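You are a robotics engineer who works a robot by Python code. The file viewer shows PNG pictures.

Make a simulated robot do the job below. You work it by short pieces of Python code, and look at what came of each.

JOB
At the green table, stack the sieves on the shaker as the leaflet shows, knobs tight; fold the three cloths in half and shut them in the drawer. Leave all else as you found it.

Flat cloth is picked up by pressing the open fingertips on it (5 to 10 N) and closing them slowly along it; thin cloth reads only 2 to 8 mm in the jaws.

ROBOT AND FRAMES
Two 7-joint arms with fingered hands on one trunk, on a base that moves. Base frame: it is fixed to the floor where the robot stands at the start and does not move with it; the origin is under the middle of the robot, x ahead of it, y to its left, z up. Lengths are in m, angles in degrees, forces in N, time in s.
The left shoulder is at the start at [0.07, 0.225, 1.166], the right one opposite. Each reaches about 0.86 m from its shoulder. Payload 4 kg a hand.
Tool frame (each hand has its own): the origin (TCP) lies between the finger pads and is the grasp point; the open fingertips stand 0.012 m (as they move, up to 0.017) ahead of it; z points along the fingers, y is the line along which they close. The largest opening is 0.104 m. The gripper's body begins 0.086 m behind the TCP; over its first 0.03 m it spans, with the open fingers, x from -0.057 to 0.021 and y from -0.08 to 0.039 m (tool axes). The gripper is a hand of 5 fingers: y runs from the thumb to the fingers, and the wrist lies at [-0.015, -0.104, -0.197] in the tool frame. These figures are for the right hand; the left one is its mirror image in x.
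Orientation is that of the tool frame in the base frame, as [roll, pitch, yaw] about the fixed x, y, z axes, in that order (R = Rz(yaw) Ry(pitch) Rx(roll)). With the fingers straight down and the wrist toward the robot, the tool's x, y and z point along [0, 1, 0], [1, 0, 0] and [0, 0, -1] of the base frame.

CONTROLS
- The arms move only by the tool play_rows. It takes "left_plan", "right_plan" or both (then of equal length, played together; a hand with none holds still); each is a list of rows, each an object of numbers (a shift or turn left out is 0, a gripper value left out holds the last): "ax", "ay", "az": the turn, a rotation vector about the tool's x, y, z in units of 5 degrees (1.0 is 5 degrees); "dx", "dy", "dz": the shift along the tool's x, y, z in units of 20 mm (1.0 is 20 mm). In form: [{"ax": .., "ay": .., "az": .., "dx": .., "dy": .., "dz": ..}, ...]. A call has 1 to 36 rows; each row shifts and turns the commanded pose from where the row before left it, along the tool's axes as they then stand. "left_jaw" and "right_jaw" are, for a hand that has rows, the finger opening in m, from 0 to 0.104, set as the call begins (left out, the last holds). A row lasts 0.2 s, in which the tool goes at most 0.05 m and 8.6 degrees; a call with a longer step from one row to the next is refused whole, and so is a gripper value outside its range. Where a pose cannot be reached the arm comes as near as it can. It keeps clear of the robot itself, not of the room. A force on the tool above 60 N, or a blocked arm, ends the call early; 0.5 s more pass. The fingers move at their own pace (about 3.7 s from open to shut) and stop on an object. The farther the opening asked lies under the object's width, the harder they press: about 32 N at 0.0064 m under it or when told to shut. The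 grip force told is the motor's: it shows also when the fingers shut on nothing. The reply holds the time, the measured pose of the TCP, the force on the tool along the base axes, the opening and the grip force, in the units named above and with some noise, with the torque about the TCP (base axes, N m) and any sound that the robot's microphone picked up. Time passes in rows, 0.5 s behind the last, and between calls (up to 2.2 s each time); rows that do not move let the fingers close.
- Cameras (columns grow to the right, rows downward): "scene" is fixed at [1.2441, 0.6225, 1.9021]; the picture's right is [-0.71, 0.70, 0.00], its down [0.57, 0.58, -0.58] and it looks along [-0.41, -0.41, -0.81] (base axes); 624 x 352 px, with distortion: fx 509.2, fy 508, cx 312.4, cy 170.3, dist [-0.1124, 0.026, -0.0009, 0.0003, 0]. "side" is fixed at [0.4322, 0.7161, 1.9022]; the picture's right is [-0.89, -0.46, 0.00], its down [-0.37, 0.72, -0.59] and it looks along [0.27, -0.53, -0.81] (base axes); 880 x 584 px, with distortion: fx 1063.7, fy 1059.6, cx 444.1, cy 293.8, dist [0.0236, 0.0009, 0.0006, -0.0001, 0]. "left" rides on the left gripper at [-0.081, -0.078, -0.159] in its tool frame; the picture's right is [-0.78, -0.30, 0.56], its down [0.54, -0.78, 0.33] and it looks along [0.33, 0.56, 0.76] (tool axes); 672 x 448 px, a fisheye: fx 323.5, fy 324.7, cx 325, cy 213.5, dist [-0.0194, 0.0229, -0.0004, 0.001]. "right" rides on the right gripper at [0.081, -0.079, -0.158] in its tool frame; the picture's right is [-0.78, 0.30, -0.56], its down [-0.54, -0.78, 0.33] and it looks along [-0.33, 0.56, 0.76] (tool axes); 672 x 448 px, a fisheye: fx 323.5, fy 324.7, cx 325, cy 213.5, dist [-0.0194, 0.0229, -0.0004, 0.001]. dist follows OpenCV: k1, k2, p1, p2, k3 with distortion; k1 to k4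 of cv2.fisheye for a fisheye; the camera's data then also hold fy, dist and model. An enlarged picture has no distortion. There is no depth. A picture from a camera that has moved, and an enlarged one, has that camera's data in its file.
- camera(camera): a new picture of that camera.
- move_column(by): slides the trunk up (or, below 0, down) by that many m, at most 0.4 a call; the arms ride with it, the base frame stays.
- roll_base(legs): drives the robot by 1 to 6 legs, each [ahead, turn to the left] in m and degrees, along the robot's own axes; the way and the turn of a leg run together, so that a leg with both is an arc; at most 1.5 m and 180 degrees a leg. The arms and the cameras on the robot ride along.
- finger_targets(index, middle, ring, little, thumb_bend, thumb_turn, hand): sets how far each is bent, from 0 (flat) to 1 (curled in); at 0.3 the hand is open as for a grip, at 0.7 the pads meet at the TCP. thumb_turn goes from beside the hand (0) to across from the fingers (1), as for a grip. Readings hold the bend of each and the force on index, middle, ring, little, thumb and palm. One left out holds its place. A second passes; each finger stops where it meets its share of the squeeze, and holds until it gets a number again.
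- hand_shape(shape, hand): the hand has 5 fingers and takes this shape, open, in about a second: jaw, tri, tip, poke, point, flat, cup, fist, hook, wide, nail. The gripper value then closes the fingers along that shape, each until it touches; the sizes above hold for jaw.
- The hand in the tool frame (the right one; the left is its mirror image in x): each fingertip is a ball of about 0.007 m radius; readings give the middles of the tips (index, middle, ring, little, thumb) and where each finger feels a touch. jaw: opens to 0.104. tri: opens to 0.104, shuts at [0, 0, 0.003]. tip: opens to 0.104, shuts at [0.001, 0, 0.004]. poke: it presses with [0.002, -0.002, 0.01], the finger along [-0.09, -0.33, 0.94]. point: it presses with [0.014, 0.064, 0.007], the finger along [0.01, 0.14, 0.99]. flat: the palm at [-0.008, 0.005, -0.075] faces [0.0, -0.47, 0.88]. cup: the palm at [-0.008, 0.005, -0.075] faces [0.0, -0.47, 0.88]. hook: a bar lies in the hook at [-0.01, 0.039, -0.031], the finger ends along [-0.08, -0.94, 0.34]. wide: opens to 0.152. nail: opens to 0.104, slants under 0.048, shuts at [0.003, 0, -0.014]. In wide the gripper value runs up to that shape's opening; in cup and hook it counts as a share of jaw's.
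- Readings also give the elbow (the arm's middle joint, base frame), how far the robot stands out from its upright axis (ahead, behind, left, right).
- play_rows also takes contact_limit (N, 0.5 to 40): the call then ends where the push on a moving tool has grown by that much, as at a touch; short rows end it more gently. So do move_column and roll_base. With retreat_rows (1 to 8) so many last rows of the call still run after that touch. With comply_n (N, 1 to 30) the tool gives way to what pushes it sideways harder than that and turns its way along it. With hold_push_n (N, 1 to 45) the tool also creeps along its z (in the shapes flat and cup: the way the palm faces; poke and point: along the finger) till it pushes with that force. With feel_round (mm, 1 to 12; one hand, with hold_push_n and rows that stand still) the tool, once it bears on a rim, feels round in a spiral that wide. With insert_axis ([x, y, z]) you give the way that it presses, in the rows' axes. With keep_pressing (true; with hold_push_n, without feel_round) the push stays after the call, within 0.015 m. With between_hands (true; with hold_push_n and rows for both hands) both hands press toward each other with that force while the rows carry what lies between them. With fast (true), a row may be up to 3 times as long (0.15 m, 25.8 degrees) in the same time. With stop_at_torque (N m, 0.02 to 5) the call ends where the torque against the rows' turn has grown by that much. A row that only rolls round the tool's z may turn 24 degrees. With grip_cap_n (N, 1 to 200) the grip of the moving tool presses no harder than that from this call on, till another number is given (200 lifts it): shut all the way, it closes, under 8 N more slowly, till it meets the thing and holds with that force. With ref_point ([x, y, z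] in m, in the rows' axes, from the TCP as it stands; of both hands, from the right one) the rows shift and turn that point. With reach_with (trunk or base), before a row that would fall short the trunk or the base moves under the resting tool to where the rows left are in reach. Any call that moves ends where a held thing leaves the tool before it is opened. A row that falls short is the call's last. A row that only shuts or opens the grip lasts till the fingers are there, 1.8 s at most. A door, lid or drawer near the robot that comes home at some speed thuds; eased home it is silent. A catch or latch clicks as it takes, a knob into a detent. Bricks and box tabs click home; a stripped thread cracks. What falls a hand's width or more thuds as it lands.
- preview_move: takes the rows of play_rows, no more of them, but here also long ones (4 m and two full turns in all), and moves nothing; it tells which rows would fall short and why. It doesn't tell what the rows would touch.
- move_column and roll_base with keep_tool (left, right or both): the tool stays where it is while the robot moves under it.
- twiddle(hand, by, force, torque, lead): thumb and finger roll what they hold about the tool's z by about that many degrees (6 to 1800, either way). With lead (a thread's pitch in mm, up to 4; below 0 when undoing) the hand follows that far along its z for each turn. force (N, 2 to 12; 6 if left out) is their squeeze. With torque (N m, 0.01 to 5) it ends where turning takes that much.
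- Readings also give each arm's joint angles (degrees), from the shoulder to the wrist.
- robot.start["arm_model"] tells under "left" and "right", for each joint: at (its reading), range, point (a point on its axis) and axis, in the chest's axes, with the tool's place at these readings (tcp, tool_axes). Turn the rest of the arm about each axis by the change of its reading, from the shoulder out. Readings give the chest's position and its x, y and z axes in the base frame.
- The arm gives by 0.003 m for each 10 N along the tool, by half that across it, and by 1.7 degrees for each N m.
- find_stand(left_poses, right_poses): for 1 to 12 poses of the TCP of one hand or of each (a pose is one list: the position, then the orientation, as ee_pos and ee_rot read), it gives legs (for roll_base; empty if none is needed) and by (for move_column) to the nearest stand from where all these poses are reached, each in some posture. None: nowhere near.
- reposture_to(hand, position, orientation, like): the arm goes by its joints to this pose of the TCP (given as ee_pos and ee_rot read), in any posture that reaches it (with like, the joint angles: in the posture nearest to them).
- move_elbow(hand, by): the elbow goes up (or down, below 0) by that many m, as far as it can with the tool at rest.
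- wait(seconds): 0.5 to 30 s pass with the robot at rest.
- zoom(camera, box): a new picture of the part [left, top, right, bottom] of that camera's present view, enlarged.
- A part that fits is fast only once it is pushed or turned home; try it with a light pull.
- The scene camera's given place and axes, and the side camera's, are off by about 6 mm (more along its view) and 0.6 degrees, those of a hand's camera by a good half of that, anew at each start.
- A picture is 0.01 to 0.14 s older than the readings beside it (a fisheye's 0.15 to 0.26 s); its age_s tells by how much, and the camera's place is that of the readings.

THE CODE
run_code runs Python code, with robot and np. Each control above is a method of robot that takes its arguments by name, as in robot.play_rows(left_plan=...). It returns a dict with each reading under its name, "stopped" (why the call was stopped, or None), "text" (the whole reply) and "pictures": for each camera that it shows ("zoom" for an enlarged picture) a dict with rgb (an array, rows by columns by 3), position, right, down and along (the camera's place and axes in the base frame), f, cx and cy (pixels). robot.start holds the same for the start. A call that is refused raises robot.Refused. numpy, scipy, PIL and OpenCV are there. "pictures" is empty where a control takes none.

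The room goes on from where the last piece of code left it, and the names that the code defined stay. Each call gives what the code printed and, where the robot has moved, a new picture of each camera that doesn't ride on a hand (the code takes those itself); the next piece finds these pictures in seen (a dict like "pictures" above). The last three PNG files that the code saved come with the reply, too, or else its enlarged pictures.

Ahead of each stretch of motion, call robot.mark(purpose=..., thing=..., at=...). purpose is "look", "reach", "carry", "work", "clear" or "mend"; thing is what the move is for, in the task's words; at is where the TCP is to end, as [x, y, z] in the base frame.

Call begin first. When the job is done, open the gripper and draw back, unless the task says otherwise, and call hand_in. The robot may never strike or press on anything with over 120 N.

Request:
begin()

```text
The code runs in /workdir/runs/start0.
t: 0.0
left_ee_pos: [0.3598, 0.2549, 0.8163]
left_ee_rot: [179.9, 0.0, 90.0]
left_contact_force: [0.0, 0.0, 0.0]
left_wrist_torque: [0.0, 0.0, 0.0]
left_width: 0.1036
left_grip_force: 0.1
left_shape: jaw
left_bend: [0.3, 0.3, 0.3, 0.3, 0.3, 0.97]
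left_finger forces: [0.1, 0.1, 0.1, 0.0, 0.0, 0.1]
left_fingertips: [[-0.0063, 0.0584, 0.0034], [0.011, 0.0595, 0.0039], [0.0285, 0.0598, -0.0003], [0.0437, 0.0572, -0.0197], [0.0004, -0.0596, 0.0015]]
left_joint angles: [-18.8, 28.0, 0.0, 142.6, 15.4, -83.7, 22.0]
left_elbow: [-0.005, 0.38, 0.883]
right_ee_pos: [0.4316, -0.0906, 0.9133]
right_ee_rot: [-179.9, 0.0, 90.0]
right_contact_force: [0.0, 0.0, 0.0]
right_wrist_torque: [0.0, 0.0, 0.0]
right_width: 0.1036
right_grip_force: 0.1
right_shape: jaw
right_bend: [0.3, 0.3, 0.3, 0.3, 0.3, 0.97]
right_finger forces: [0.0, 0.1, 0.1, 0.0, 0.0, 0.0]
right_fingertips: [[0.0058, 0.0582, 0.0023], [-0.0111, 0.0588, 0.0039], [-0.0276, 0.0586, 0.0006], [-0.0421, 0.0572, -0.0197], [0.0005, -0.0595, 0.0021]]
right_joint angles: [15.6, -4.0, -25.4, 133.7, -13.7, -115.1, 16.7]
right_elbow: [0.176, -0.194, 0.854]
trunk travel left (down, up): [-0.661, 0.279]
robot x, y, heading: [-0.0009, 0.001, 0.1]
stands out: [0.51, 0.27, 0.45, 0.31]
chest position: [0.0001, 0.0001, 1.1657]
chest axes: [[1.0, 0.0, -0.0001], [0.0, 1.0, -0.0001], [0.0001, 0.0001, 1.0]]
at 0 s; pictures: scene, side
```

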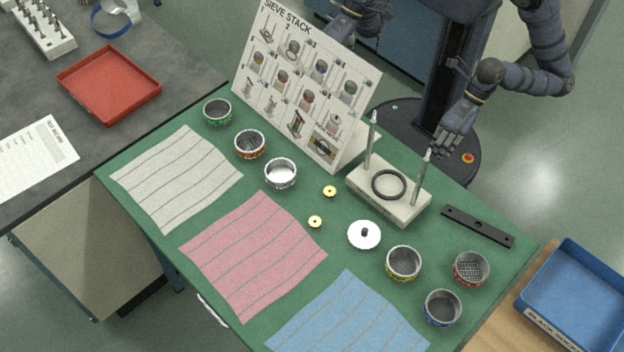

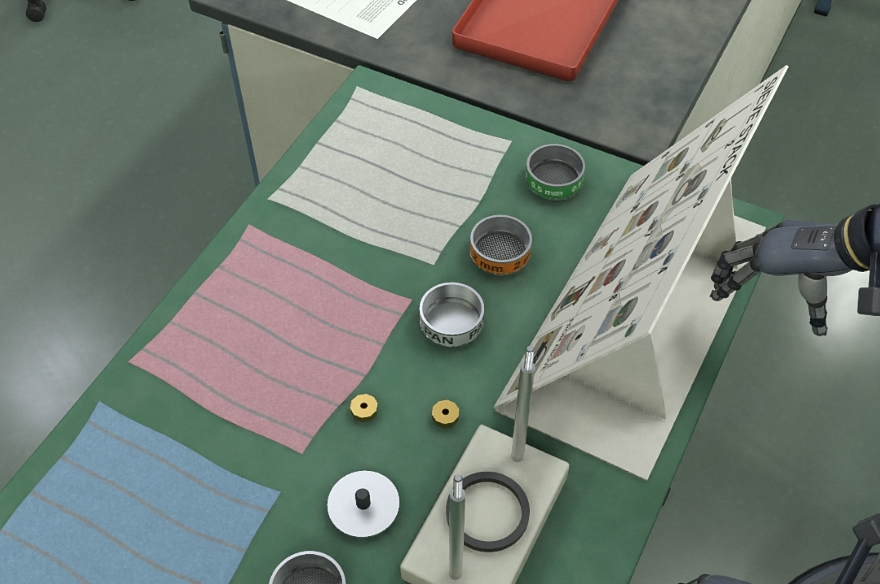

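```python
import numpy as np, cv2
from PIL import Image
print(robot.start.keys())
for k,v in robot.start['pictures'].items():
    print(k, {a:b for a,b in v.items() if a!='rgb'})
def save(p,name,scale=1):
    im=Image.fromarray(p['rgb'] if isinstance(p,dict) else p)
    if scale!=1: im=im.resize((int(im.width*scale),int(im.height*scale)),Image.LANCZOS)
    im.save(name)
z=robot.zoom(camera='scene',box=[220,0,400,180])
print(z['text'])
print({a:b for a,b in z['pictures']['zoom'].items() if a!='rgb'}, z['pictures']['zoom']['rgb'].shape)
save(z['pictures']['zoom'],'z1.png')
print(robot.start['arm_model'])
```

```text
dict_keys(['stopped', 'text', 't', 'left_ee_pos', 'left_ee_rot', 'left_contact_force', 'left_wrist_torque', 'left_width', 'left_grip_force', 'left_shape', 'left_bend', 'left_finger forces', 'left_fingertips', 'left_joint angles', 'left_elbow', 'right_ee_pos', 'right_ee_rot', 'right_contact_force', 'right_wrist_torque', 'right_width', 'right_grip_force', 'right_shape', 'right_bend', 'right_finger forces', 'right_fingertips', 'right_joint angles', 'right_elbow', 'trunk travel left (down, up)', 'robot x, y, heading', 'stands out', 'chest position', 'chest axes', 'pictures', 'arm_model'])
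scene {'position': array([1.2441, 0.6225, 1.9021]), 'right': array([-0.7103,  0.7039,  0.    ]), 'down': array([ 0.5727,  0.5779, -0.5814]), 'along': array([-0.4093, -0.413 , -0.8136]), 'f': 509.2, 'cx': 312.4, 'cy': 170.3, 'fy': 508.0, 'dist': array([-0.1124,  0.026 , -0.0009,  0.0003,  0.    ]), 'model': 'radial', 'age_s': 0.036}
right {'position': array([ 0.3533, -0.0095,  1.0725]), 'right': array([ 0.2961, -0.7768,  0.5558]), 'down': array([-0.7774, -0.5341, -0.3323]), 'along': array([ 0.555 , -0.3337, -0.7621]), 'f': 323.5, 'cx': 325.0, 'cy': 213.5, 'fy': 324.7, 'dist': array([-0.0194,  0.0229, -0.0004,  0.001 ]), 'model': 'fisheye', 'age_s': 0.198}
left {'position': array([0.2819, 0.1745, 0.9749]), 'right': array([-0.2962, -0.7753, -0.5579]), 'down': array([-0.7753,  0.5362, -0.3336]), 'along': array([ 0.5578,  0.3337, -0.7599]), 'f': 323.5, 'cx': 325.0, 'cy': 213.5, 'fy': 324.7, 'dist': array([-0.0194,  0.0229, -0.0004,  0.001 ]), 'model': 'fisheye', 'age_s': 0.208}
side {'position': array([0.4322, 0.7161, 1.9022]), 'right': array([-0.8897, -0.4565,  0.    ]), 'down': array([-0.3677,  0.7166, -0.5927]), 'along': array([ 0.2705, -0.5273, -0.8055]), 'f': 1063.7, 'cx': 444.1, 'cy': 293.8, 'fy': 1059.6, 'dist': array([ 0.0236,  0.0009,  0.0006, -0.0001,  0.    ]), 'model': 'radial', 'age_s': 0.032}
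1.91 times; it has an f, cx and cy of its own
{'position': array([1.2441, 0.6225, 1.9021]), 'right': array([-0.7103,  0.7039,  0.    ]), 'down': array([ 0.5727,  0.5779, -0.5814]), 'along': array([-0.4093, -0.413 , -0.8136]), 'f': 973.5, 'cx': 316.7, 'cy': 331.4, 'age_s': 0.036} (350, 624, 3)
{'left': {'at': [-18.79, 27.97, 0.02, 142.61, 15.4, -83.7, 21.98], 'range': [[-66.0, 170.0], [-23.0, 147.0], [-147.0, 147.0], [2.0, 144.0], [-164.0, 164.0], [-115.0, 115.0], [-172.0, 172.0]], 'point': [[0.0699, 0.1549, 0.0001], [0.0699, 0.2249, 0.0001], [0.0417, 0.2713, -0.0827], [-0.005, 0.3797, -0.2823], [0.086, 0.3484, -0.251], [0.2549, 0.2699, -0.1522], [0.288, 0.2699, -0.196]], 'axis': [[0.0, -1.0, -0.0001], [0.9468, 0.0, -0.322], [0.2844, -0.4691, 0.8361], [-0.1506, -0.8832, -0.4442], [-0.8009, 0.3724, -0.4689], [-0.2991, -0.9272, -0.2255], [-0.6034, 0.0007, 0.7974]], 'slides': [False, False, False, False, False, False, False], 'tcp': [0.3597, 0.2548, -0.3492], 'tool_axes': [[0.0007, 1.0, -0.0004], [1.0, -0.0007, 0.002], [0.002, -0.0004, -1.0]]}, 'right': {'at': [15.61, -3.98, -25.4, 133.71, -13.71, -115.13, 16.73], 'range': [[-66.0, 170.0], [-23.0, 147.0], [-147.0, 147.0], [2.0, 144.0], [-164.0, 164.0], [-115.0, 115.0], [-172.0, 172.0]], 'point': [[0.0699, -0.1551, 0.0001], [0.0699, -0.2251, 0.0001], [0.0965, -0.2182, -0.0951], [0.1757, -0.1936, -0.3116], [0.2349, -0.1608, -0.2363], [0.3271, -0.1057, -0.055], [0.3602, -0.1057, -0.0989]], 'axis': [[0.0, -1.0, -0.0001], [-0.9631, 0.0, -0.2691], [0.2685, 0.0696, -0.9608], [0.43, -0.9012, 0.0549], [0.4375, 0.2612, 0.8604], [0.2305, -0.9575, 0.1734], [0.6011, -0.0001, -0.7992]], 'slides': [False, False, False, False, False, False, False], 'tcp': [0.4314, -0.0907, -0.2523], 'tool_axes': [[-0.0004, 1.0, -0.0004], [1.0, 0.0004, -0.0009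], [-0.0009, -0.0004, -1.0]]}}
at 0 s; pictures: z1.png
```

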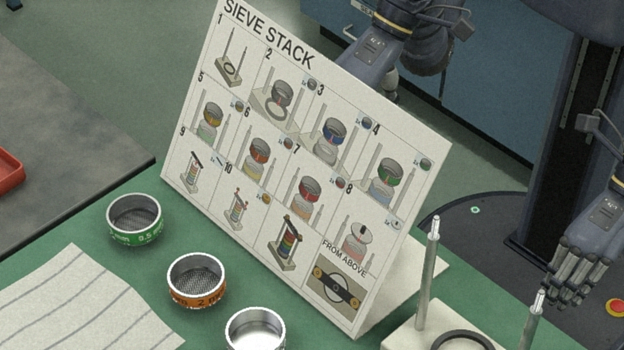

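```python
def Z(cam,box,name=None,scale=1):
    z=robot.zoom(camera=cam,box=box)
    p=z['pictures']['zoom']
    if name: save(p,name,scale)
    return p
p=Z('scene',[235,5,325,75],'z1.png',2)
p=Z('scene',[295,40,385,110],'z2.png',2)
p=Z('scene',[230,50,330,120],'z3.png',2)
print(p['rgb'].shape,p['f'])
```

```text
(350, 624, 3) 2503.6
at 0 s; pictures: z1.png, z2.png, z3.png
```

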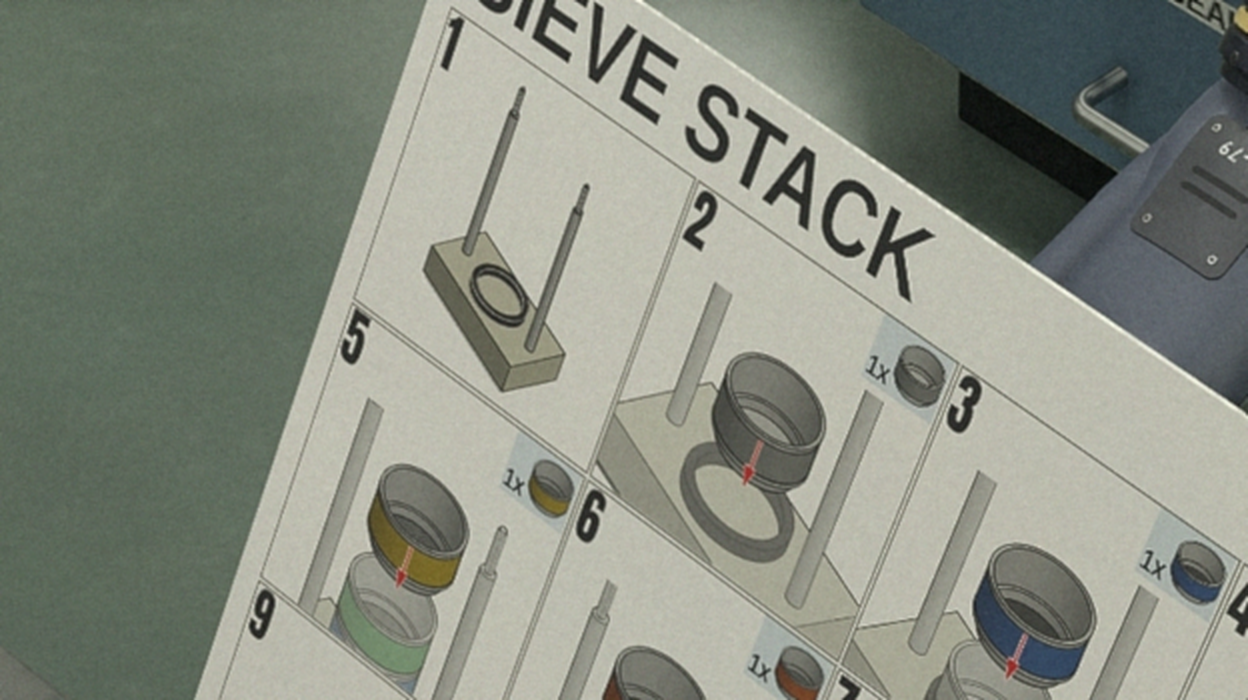

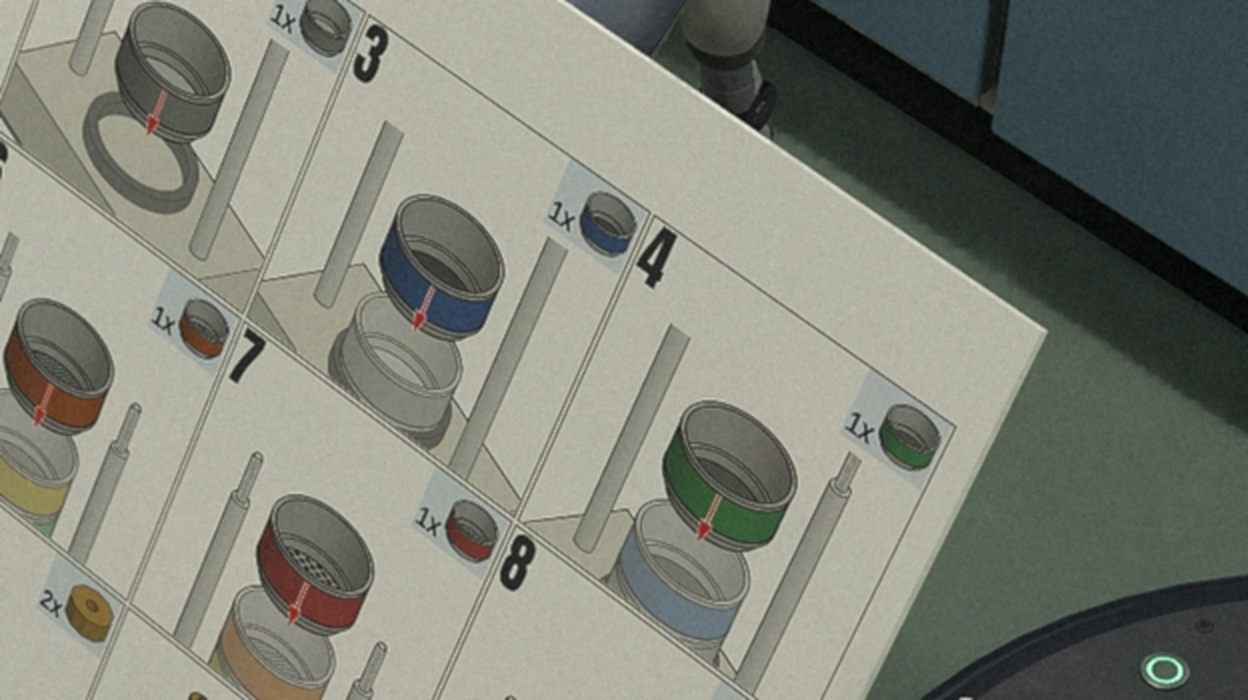

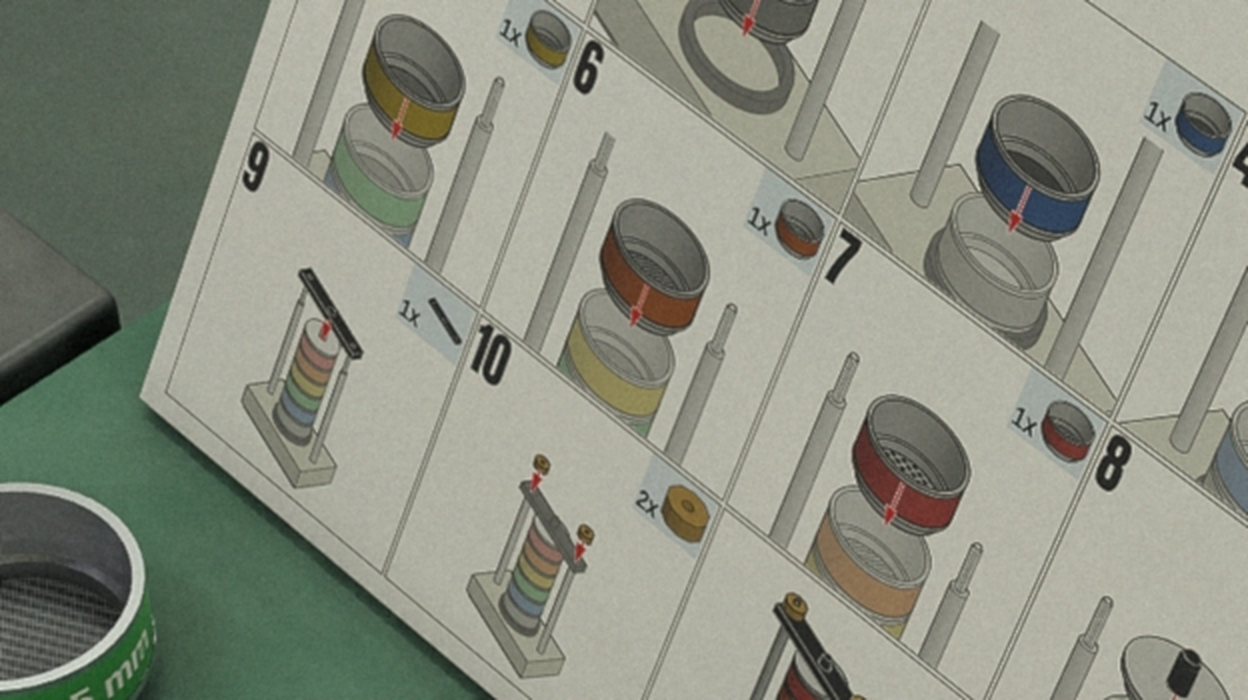

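```python
p=Z('scene',[275,100,375,175],'z1.png',2)
p=Z('scene',[330,100,530,250],'z2.png',2)
p=Z('scene',[370,230,510,340],'z3.png',2)
```

```text
at 0 s; pictures: z1.png, z2.png, z3.png
```

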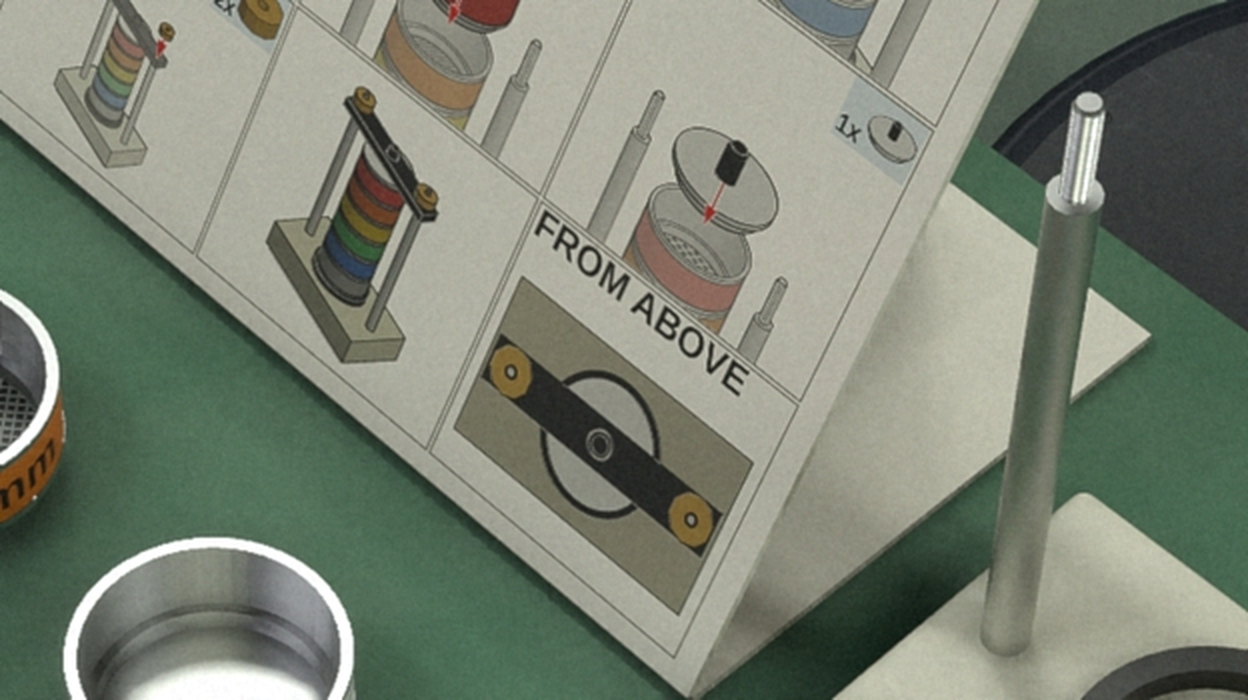

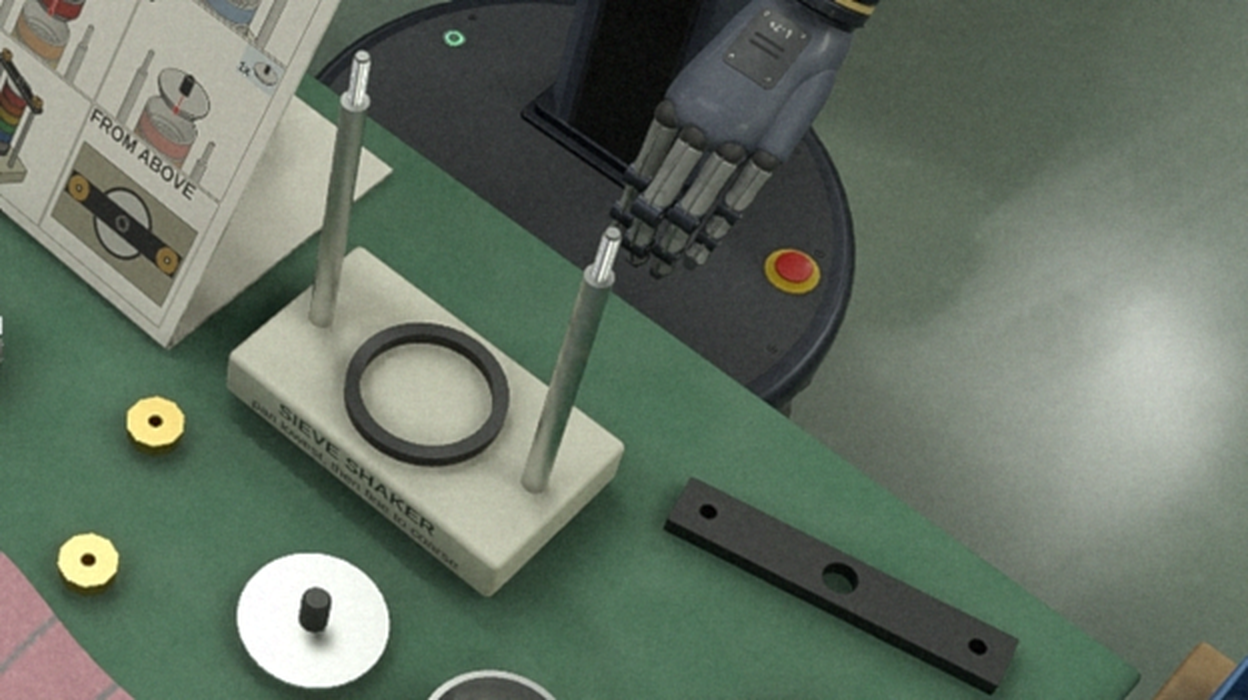

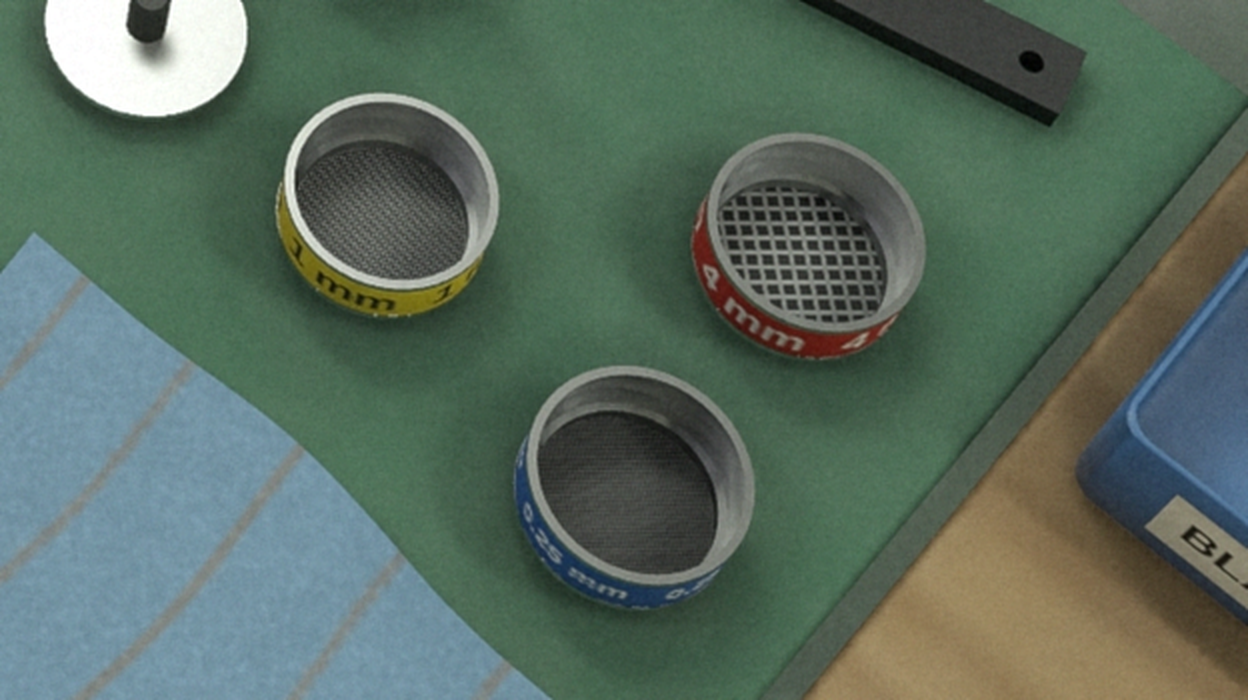

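```python
S0=robot.start['pictures']
save(S0['left'],'z1.png',1.6); save(S0['right'],'z2.png',1.6)
p=Z('scene',[0,140,330,352],'z3.png',2)
```

```text
at 0 s; pictures: z1.png, z2.png, z3.png
```

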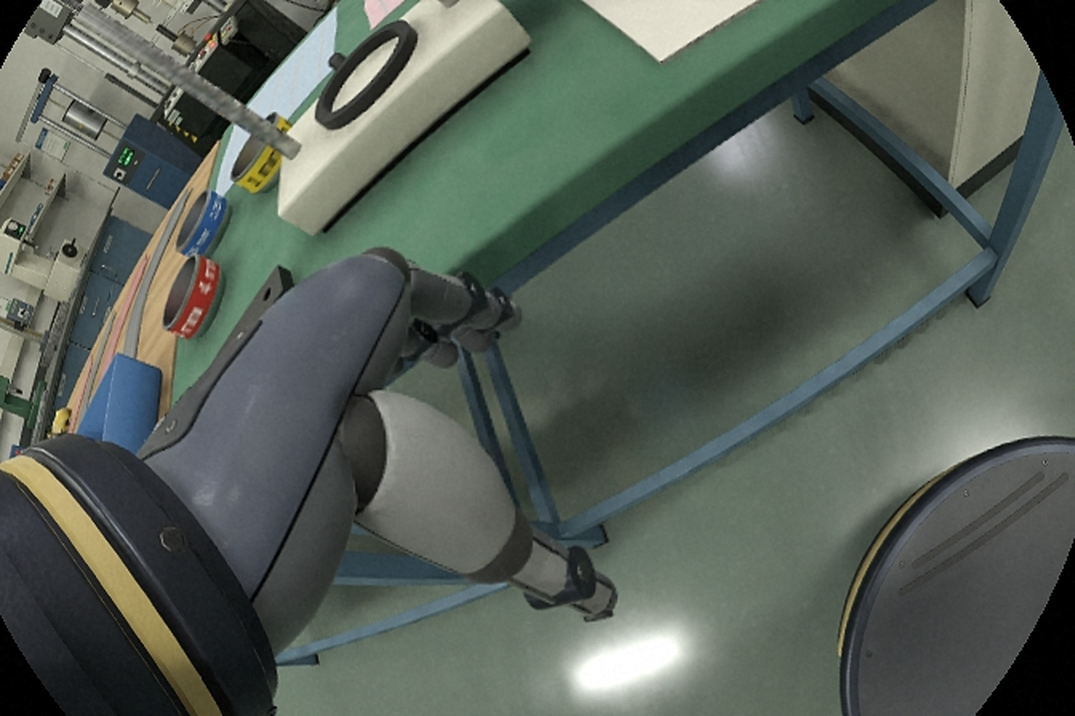

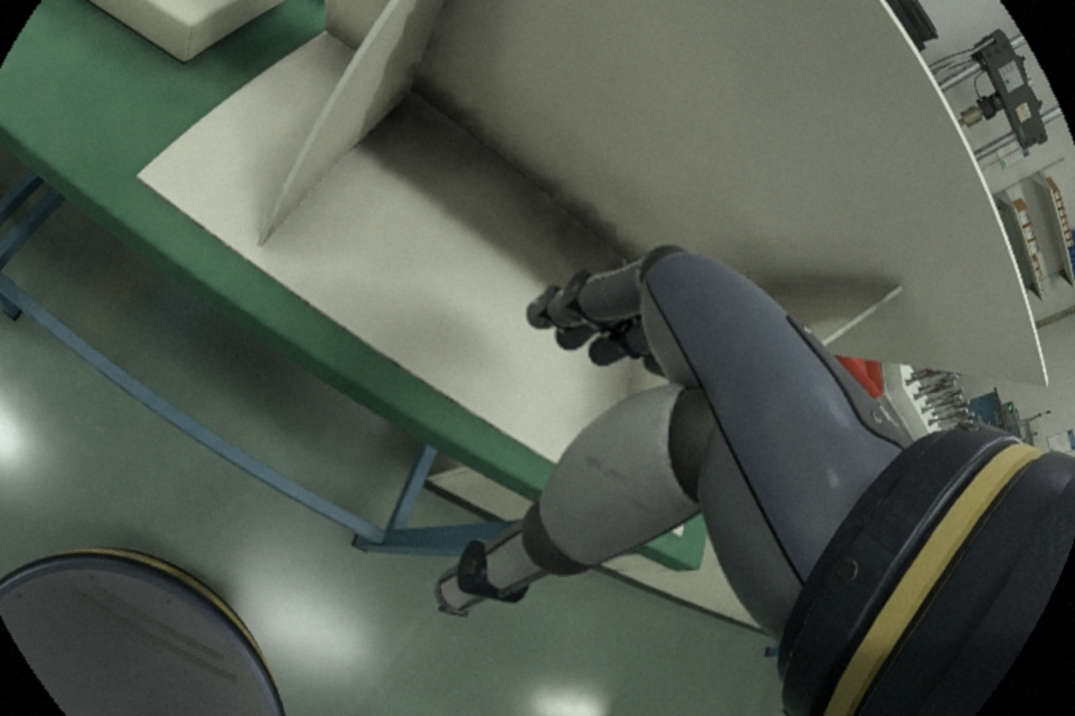

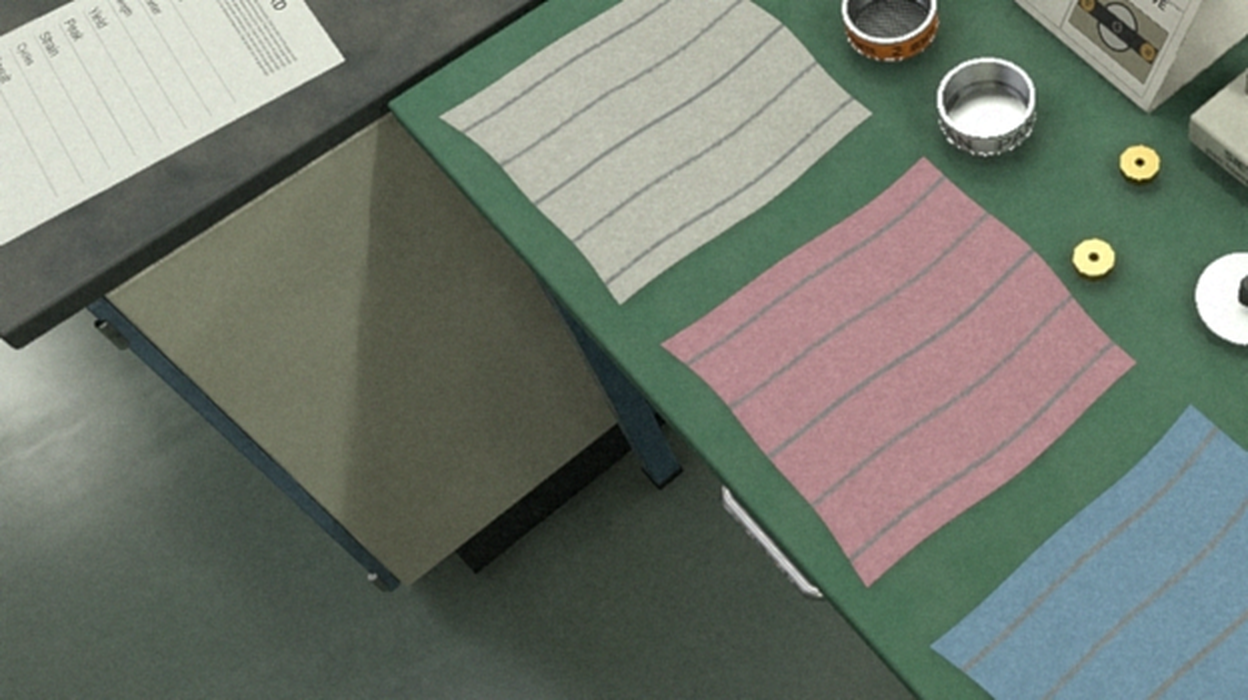

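```python
open('lib.py','w').write('''
import numpy as np, cv2
from PIL import Image, ImageDraw
from scipy.spatial.transform import Rotation as Rot
def camR(p):
    R=np.array([p['right'],p['down'],p['along']],float)
    u,s,vt=np.linalg.svd(R); return u@vt
def camK(p): return np.array([[p['f'],0,p['cx']],[0,p.get('fy',p['f']),p['cy']],[0,0,1.]])
def ray(p,uv):
    uv=np.array(uv,float).reshape(-1,1,2); K=camK(p)
    m=p.get('model')
    if m=='fisheye':
        x=(uv[:,0,0]-K[0,2])/K[0,0]; y=(uv[:,0,1]-K[1,2])/K[1,1]
        td=np.hypot(x,y); th=td.copy(); k=p['dist']
        for i in range(30): th=td/(1+k[0]*th**2+k[1]*th**4+k[2]*th**6+k[3]*th**8)
        s=np.sin(th)/np.maximum(td,1e-9)
        d=np.c_[x*s,y*s,np.cos(th)]
    else:
        dist=np.array(p['dist'],float) if m=='radial' else np.zeros(5)
        n=cv2.undistortPointsIter(uv,K,dist,None,None,(3,50,1e-10)).reshape(-1,2)
        d=np.c_[n,np.ones(len(n))]
    d=d@camR(p); d/=np.linalg.norm(d,axis=1)[:,None]
    return d if len(d)>1 else d[0]
def proj(p,X):
    X=np.array(X,float); one=X.ndim==1; X=X.reshape(-1,3)
    c=(X-p['position'])@camR(p).T; K=camK(p); m=p.get('model')
    if m=='fisheye':
        r=np.hypot(c[:,0],c[:,1]); th=np.arctan2(r,c[:,2]); k=p['dist']
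        td=th*(1+k[0]*th**2+k[1]*th**4+k[2]*th**6+k[3]*th**8)
        x=c[:,0]/np.maximum(r,1e-9)*td; y=c[:,1]/np.maximum(r,1e-9)*td
    else:
        x=c[:,0]/c[:,2]; y=c[:,1]/c[:,2]
        if m=='radial':
            k1,k2,p1,p2,k3=p['dist']; r2=x*x+y*y; g=1+k1*r2+k2*r2**2+k3*r2**3
            x,y=x*g+2*p1*x*y+p2*(r2+2*x*x), y*g+p1*(r2+2*y*y)+2*p2*x*y
    o=np.c_[x*K[0,0]+K[0,2],y*K[1,1]+K[1,2]]
    return o[0] if one else o
def onz(p,uv,z):
    d=np.atleast_2d(ray(p,uv)); o=np.array(p['position'])
    X=o+d*((z-o[2])/d[:,2])[:,None]
    return X if len(X)>1 else X[0]
def tri(*obs):
    A=np.zeros((3,3)); b=np.zeros(3); L=[]
    for p,uv in obs:
        d=ray(p,uv); M=np.eye(3)-np.outer(d,d); A+=M; b+=M@p['position']; L.append((M,p['position']))
    X=np.linalg.solve(A,b)
    return X,[float(np.linalg.norm(M@(X-o))) for M,o in L]
def ortho(p,z,xr,yr,res=0.001):
    # picture: columns = -y (y falls to the right), rows = -x  (as the robot at the start sees it)
    xs=np.arange(xr[1],xr[0],-res); ys=np.arange(yr[1],yr[0],-res)
    Y,X=np.meshgrid(ys,xs); P=np.c_[X.ravel(),Y.ravel(),np.full(X.size,z)]
    uv=proj(p,P).reshape(X.shape+(2,)).astype(np.float32)
    return cv2.remap(p['rgb'],uv[...,0],uv[...,1],cv2.INTER_CUBIC)
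def gridon(img,xr,yr,res,step=0.1):
    img=np.ascontiguousarray(img)
    for x in np.arange(np.ceil(xr[0]/step-1e-9)*step,xr[1],step):
        r=int(round((xr[1]-x)/res)); cv2.line(img,(0,r),(img.shape[1],r),(255,255,0),1); cv2.putText(img,'%.2f'%x,(2,r-2),0,0.45,(255,255,255),1)
    for y in np.arange(np.ceil(yr[0]/step-1e-9)*step,yr[1],step):
        c=int(round((yr[1]-y)/res)); cv2.line(img,(c,0),(c,img.shape[0]),(255,255,0),1); cv2.putText(img,'%.2f'%y,(c+2,12),0,0.45,(255,255,255),1)
    return img
def virt(p,look,f=500,W=900,H=700,up=(0,0,1)):
    # pinhole view from the camera's place toward the direction look
    a=np.array(look,float); a/=np.linalg.norm(a); r=np.cross(a,up); r/=np.linalg.norm(r); d=np.cross(a,r)
    q={'position':np.array(p['position']),'right':r,'down':d,'along':a,'f':f,'cx':W/2,'cy':H/2}
    U,V=np.meshgrid(np.arange(W),np.arange(H))
    D=((U-W/2)/f)[...,None]*r+((V-H/2)/f)[...,None]*d+a
    uv=proj(p,D.reshape(-1,3)+p['position']).reshape(H,W,2).astype(np.float32)
    q['rgb']=cv2.remap(p['rgb'],uv[...,0],uv[...,1],cv2.INTER_CUBIC)
    return q
''')
exec(open('lib.py').read())
np.set_printoptions(precision=4,suppress=True,linewidth=150)
sc,sd=S0['scene'],S0['side']
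pts={'knobA':((329.5,190.5),(445,411)),'knobB':((314.5,221),(364,405.5)),'lidtop':((364,229.5),(362,494)),
'postR':((374.5,111),(529,348)),'postL':((429,149),(458,478)),'pinkC1':((261,191),(411,299)),'pinkC2':((327,255),(302,453)),'pinkC3':((179,250),(248,225)),'pinkC4':((244,322),(129,362)),
'tablecorner':((95,172),(358,66)),'leaftopL':((382,72),(652,332)),'whiteC':((187,125),(512,141))}
for k,(a,b) in pts.items(): print(k,*tri((sc,a),(sd,b)))
```

```text
knobA [0.7163 0.1551 0.8229] [0.004699033058003457, 0.004699033058003471]
knobB [0.8048 0.1904 0.8203] [0.004795575820395746, 0.004795575820395728]
lidtop [0.7451 0.297  0.8382] [0.004820719214301455, 0.004820719214301244]
postR [0.6134 0.1836 1.0648] [0.00371647228698676, 0.003716472286986921]
postL [0.612  0.3347 1.0645] [0.004061438753559458, 0.00406143875355944]
pinkC1 [0.834  0.0229 0.807 ] [0.0023887948318688248, 0.0023887948318687914]
pinkC2 [0.8426 0.2704 0.8039] [0.00462843026170227, 0.004628430261702291]
pinkC3 [1.0873 0.0127 0.8071] [0.003488146879597494, 0.0034881468795974744]
pinkC4 [1.0916 0.2616 0.8126] [0.006478712109890091, 0.006478712109890088]
tablecorner [ 1.1143 -0.3319  0.8081] [0.006218035267711358, 0.006218035267711405]
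leaftopL [0.5157 0.1204 1.0746] [0.0036707022231837164, 0.0036707022231836635]
whiteC [ 0.8375 -0.2898  0.8101] [0.003850396452176515, 0.003850396452176875]
at 0 s; pictures: none, as the robot has not moved
```

```python
xr=(0.3,1.3); yr=(-0.6,0.9)
save(gridon(ortho(sc,0.807,xr,yr,0.00125),xr,yr,0.00125),'z1.png')
save(gridon(ortho(sd,0.807,xr,yr,0.00125),xr,yr,0.00125),'z2.png')
q=virt(S0['left'],[0.5,0.7,-0.1],f=420,W=1100,H=800); save(q,'z3.png')
```

```text
at 0 s; pictures: z1.png, z2.png, z3.png
```

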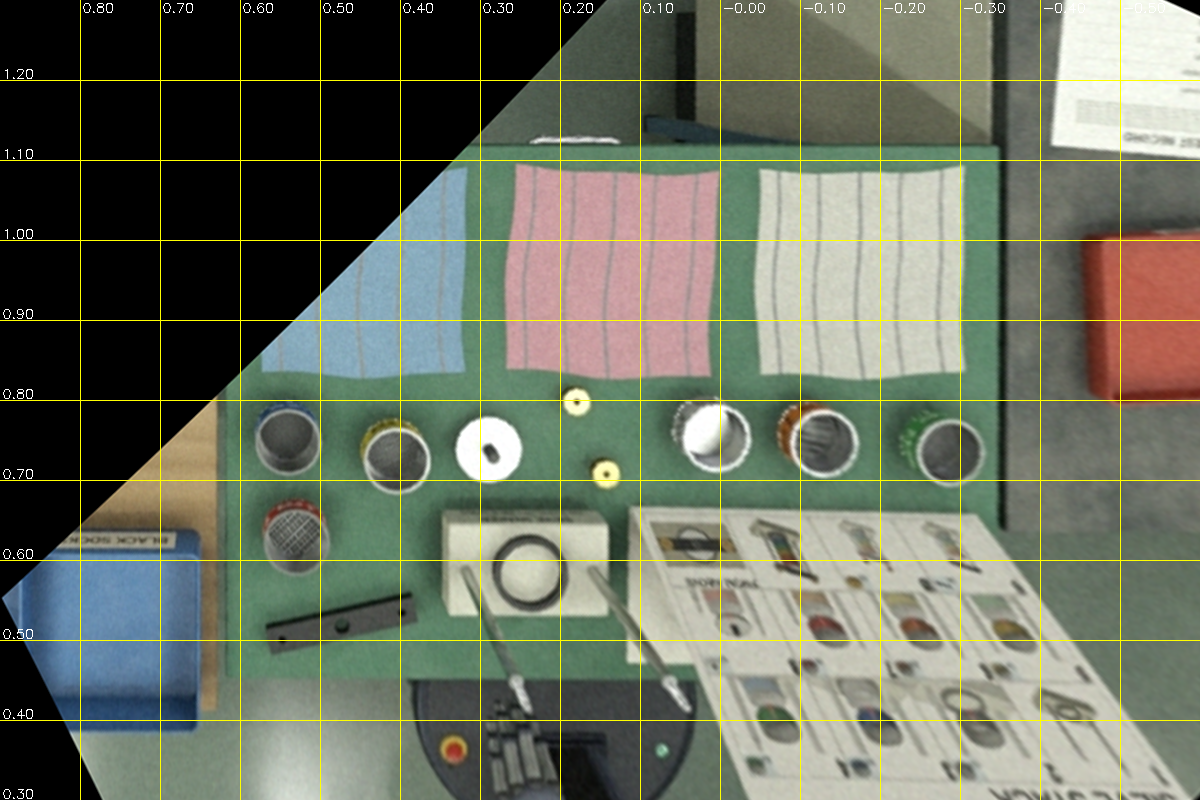

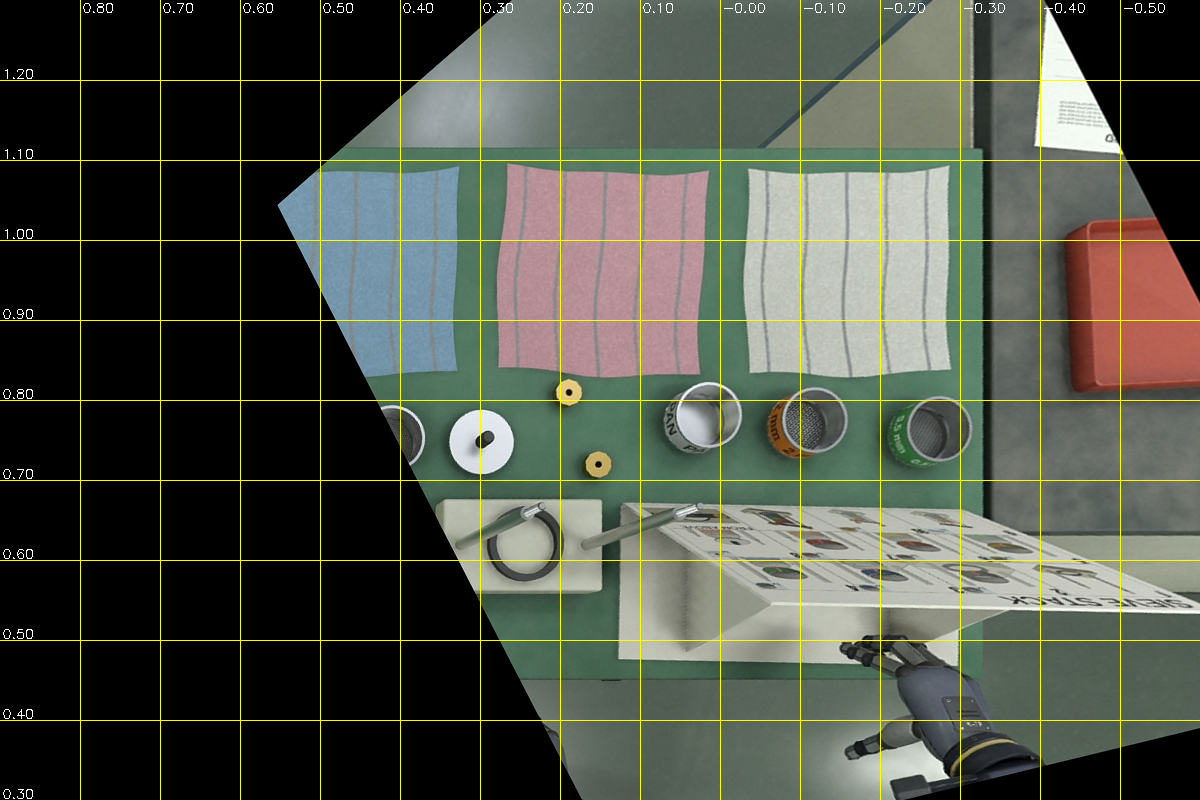

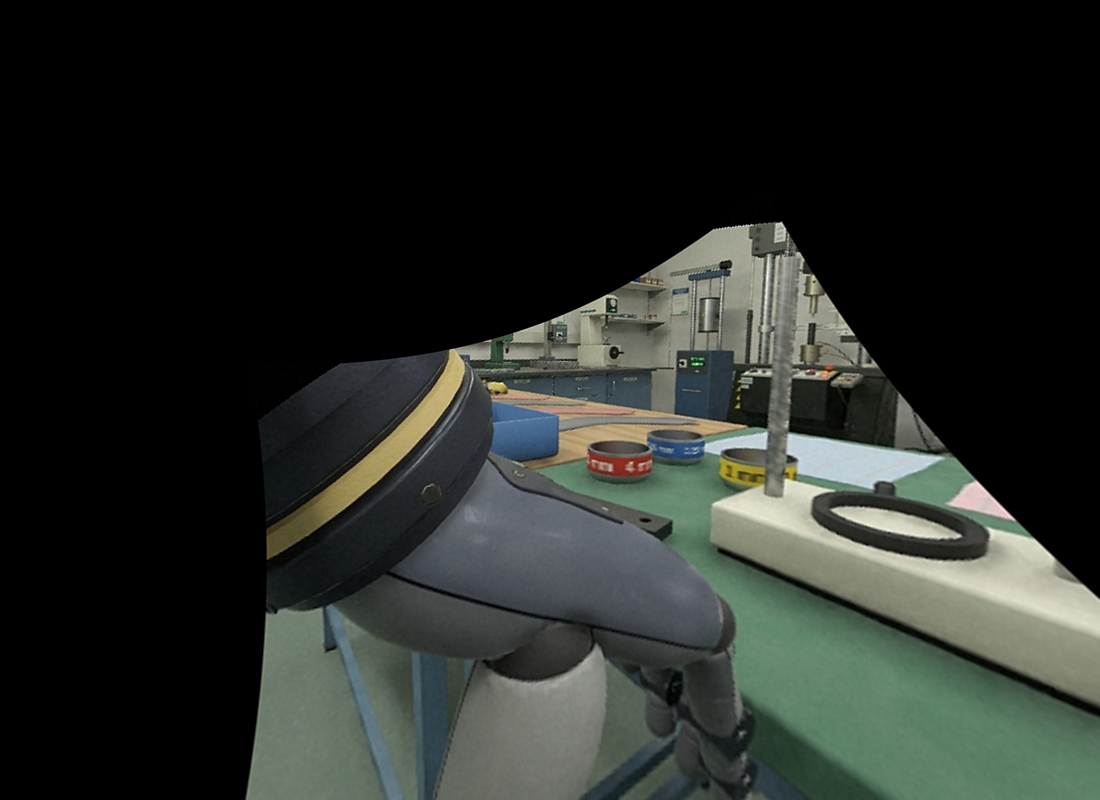

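```python
xr=(-1.5,2.5); yr=(-2.5,2.5)
a=ortho(sc,0.0,xr,yr,0.005); b=ortho(sd,0.0,xr,yr,0.005)
save(gridon(a,xr,yr,0.005,0.5),'z1.png')
save(gridon(b,xr,yr,0.005,0.5),'z2.png')
q=virt(S0['right'],[0.3,-0.9,-0.2],f=500,W=1100,H=800); save(q,'z3.png')
```

```text
at 0 s; pictures: z1.png, z2.png, z3.png
```

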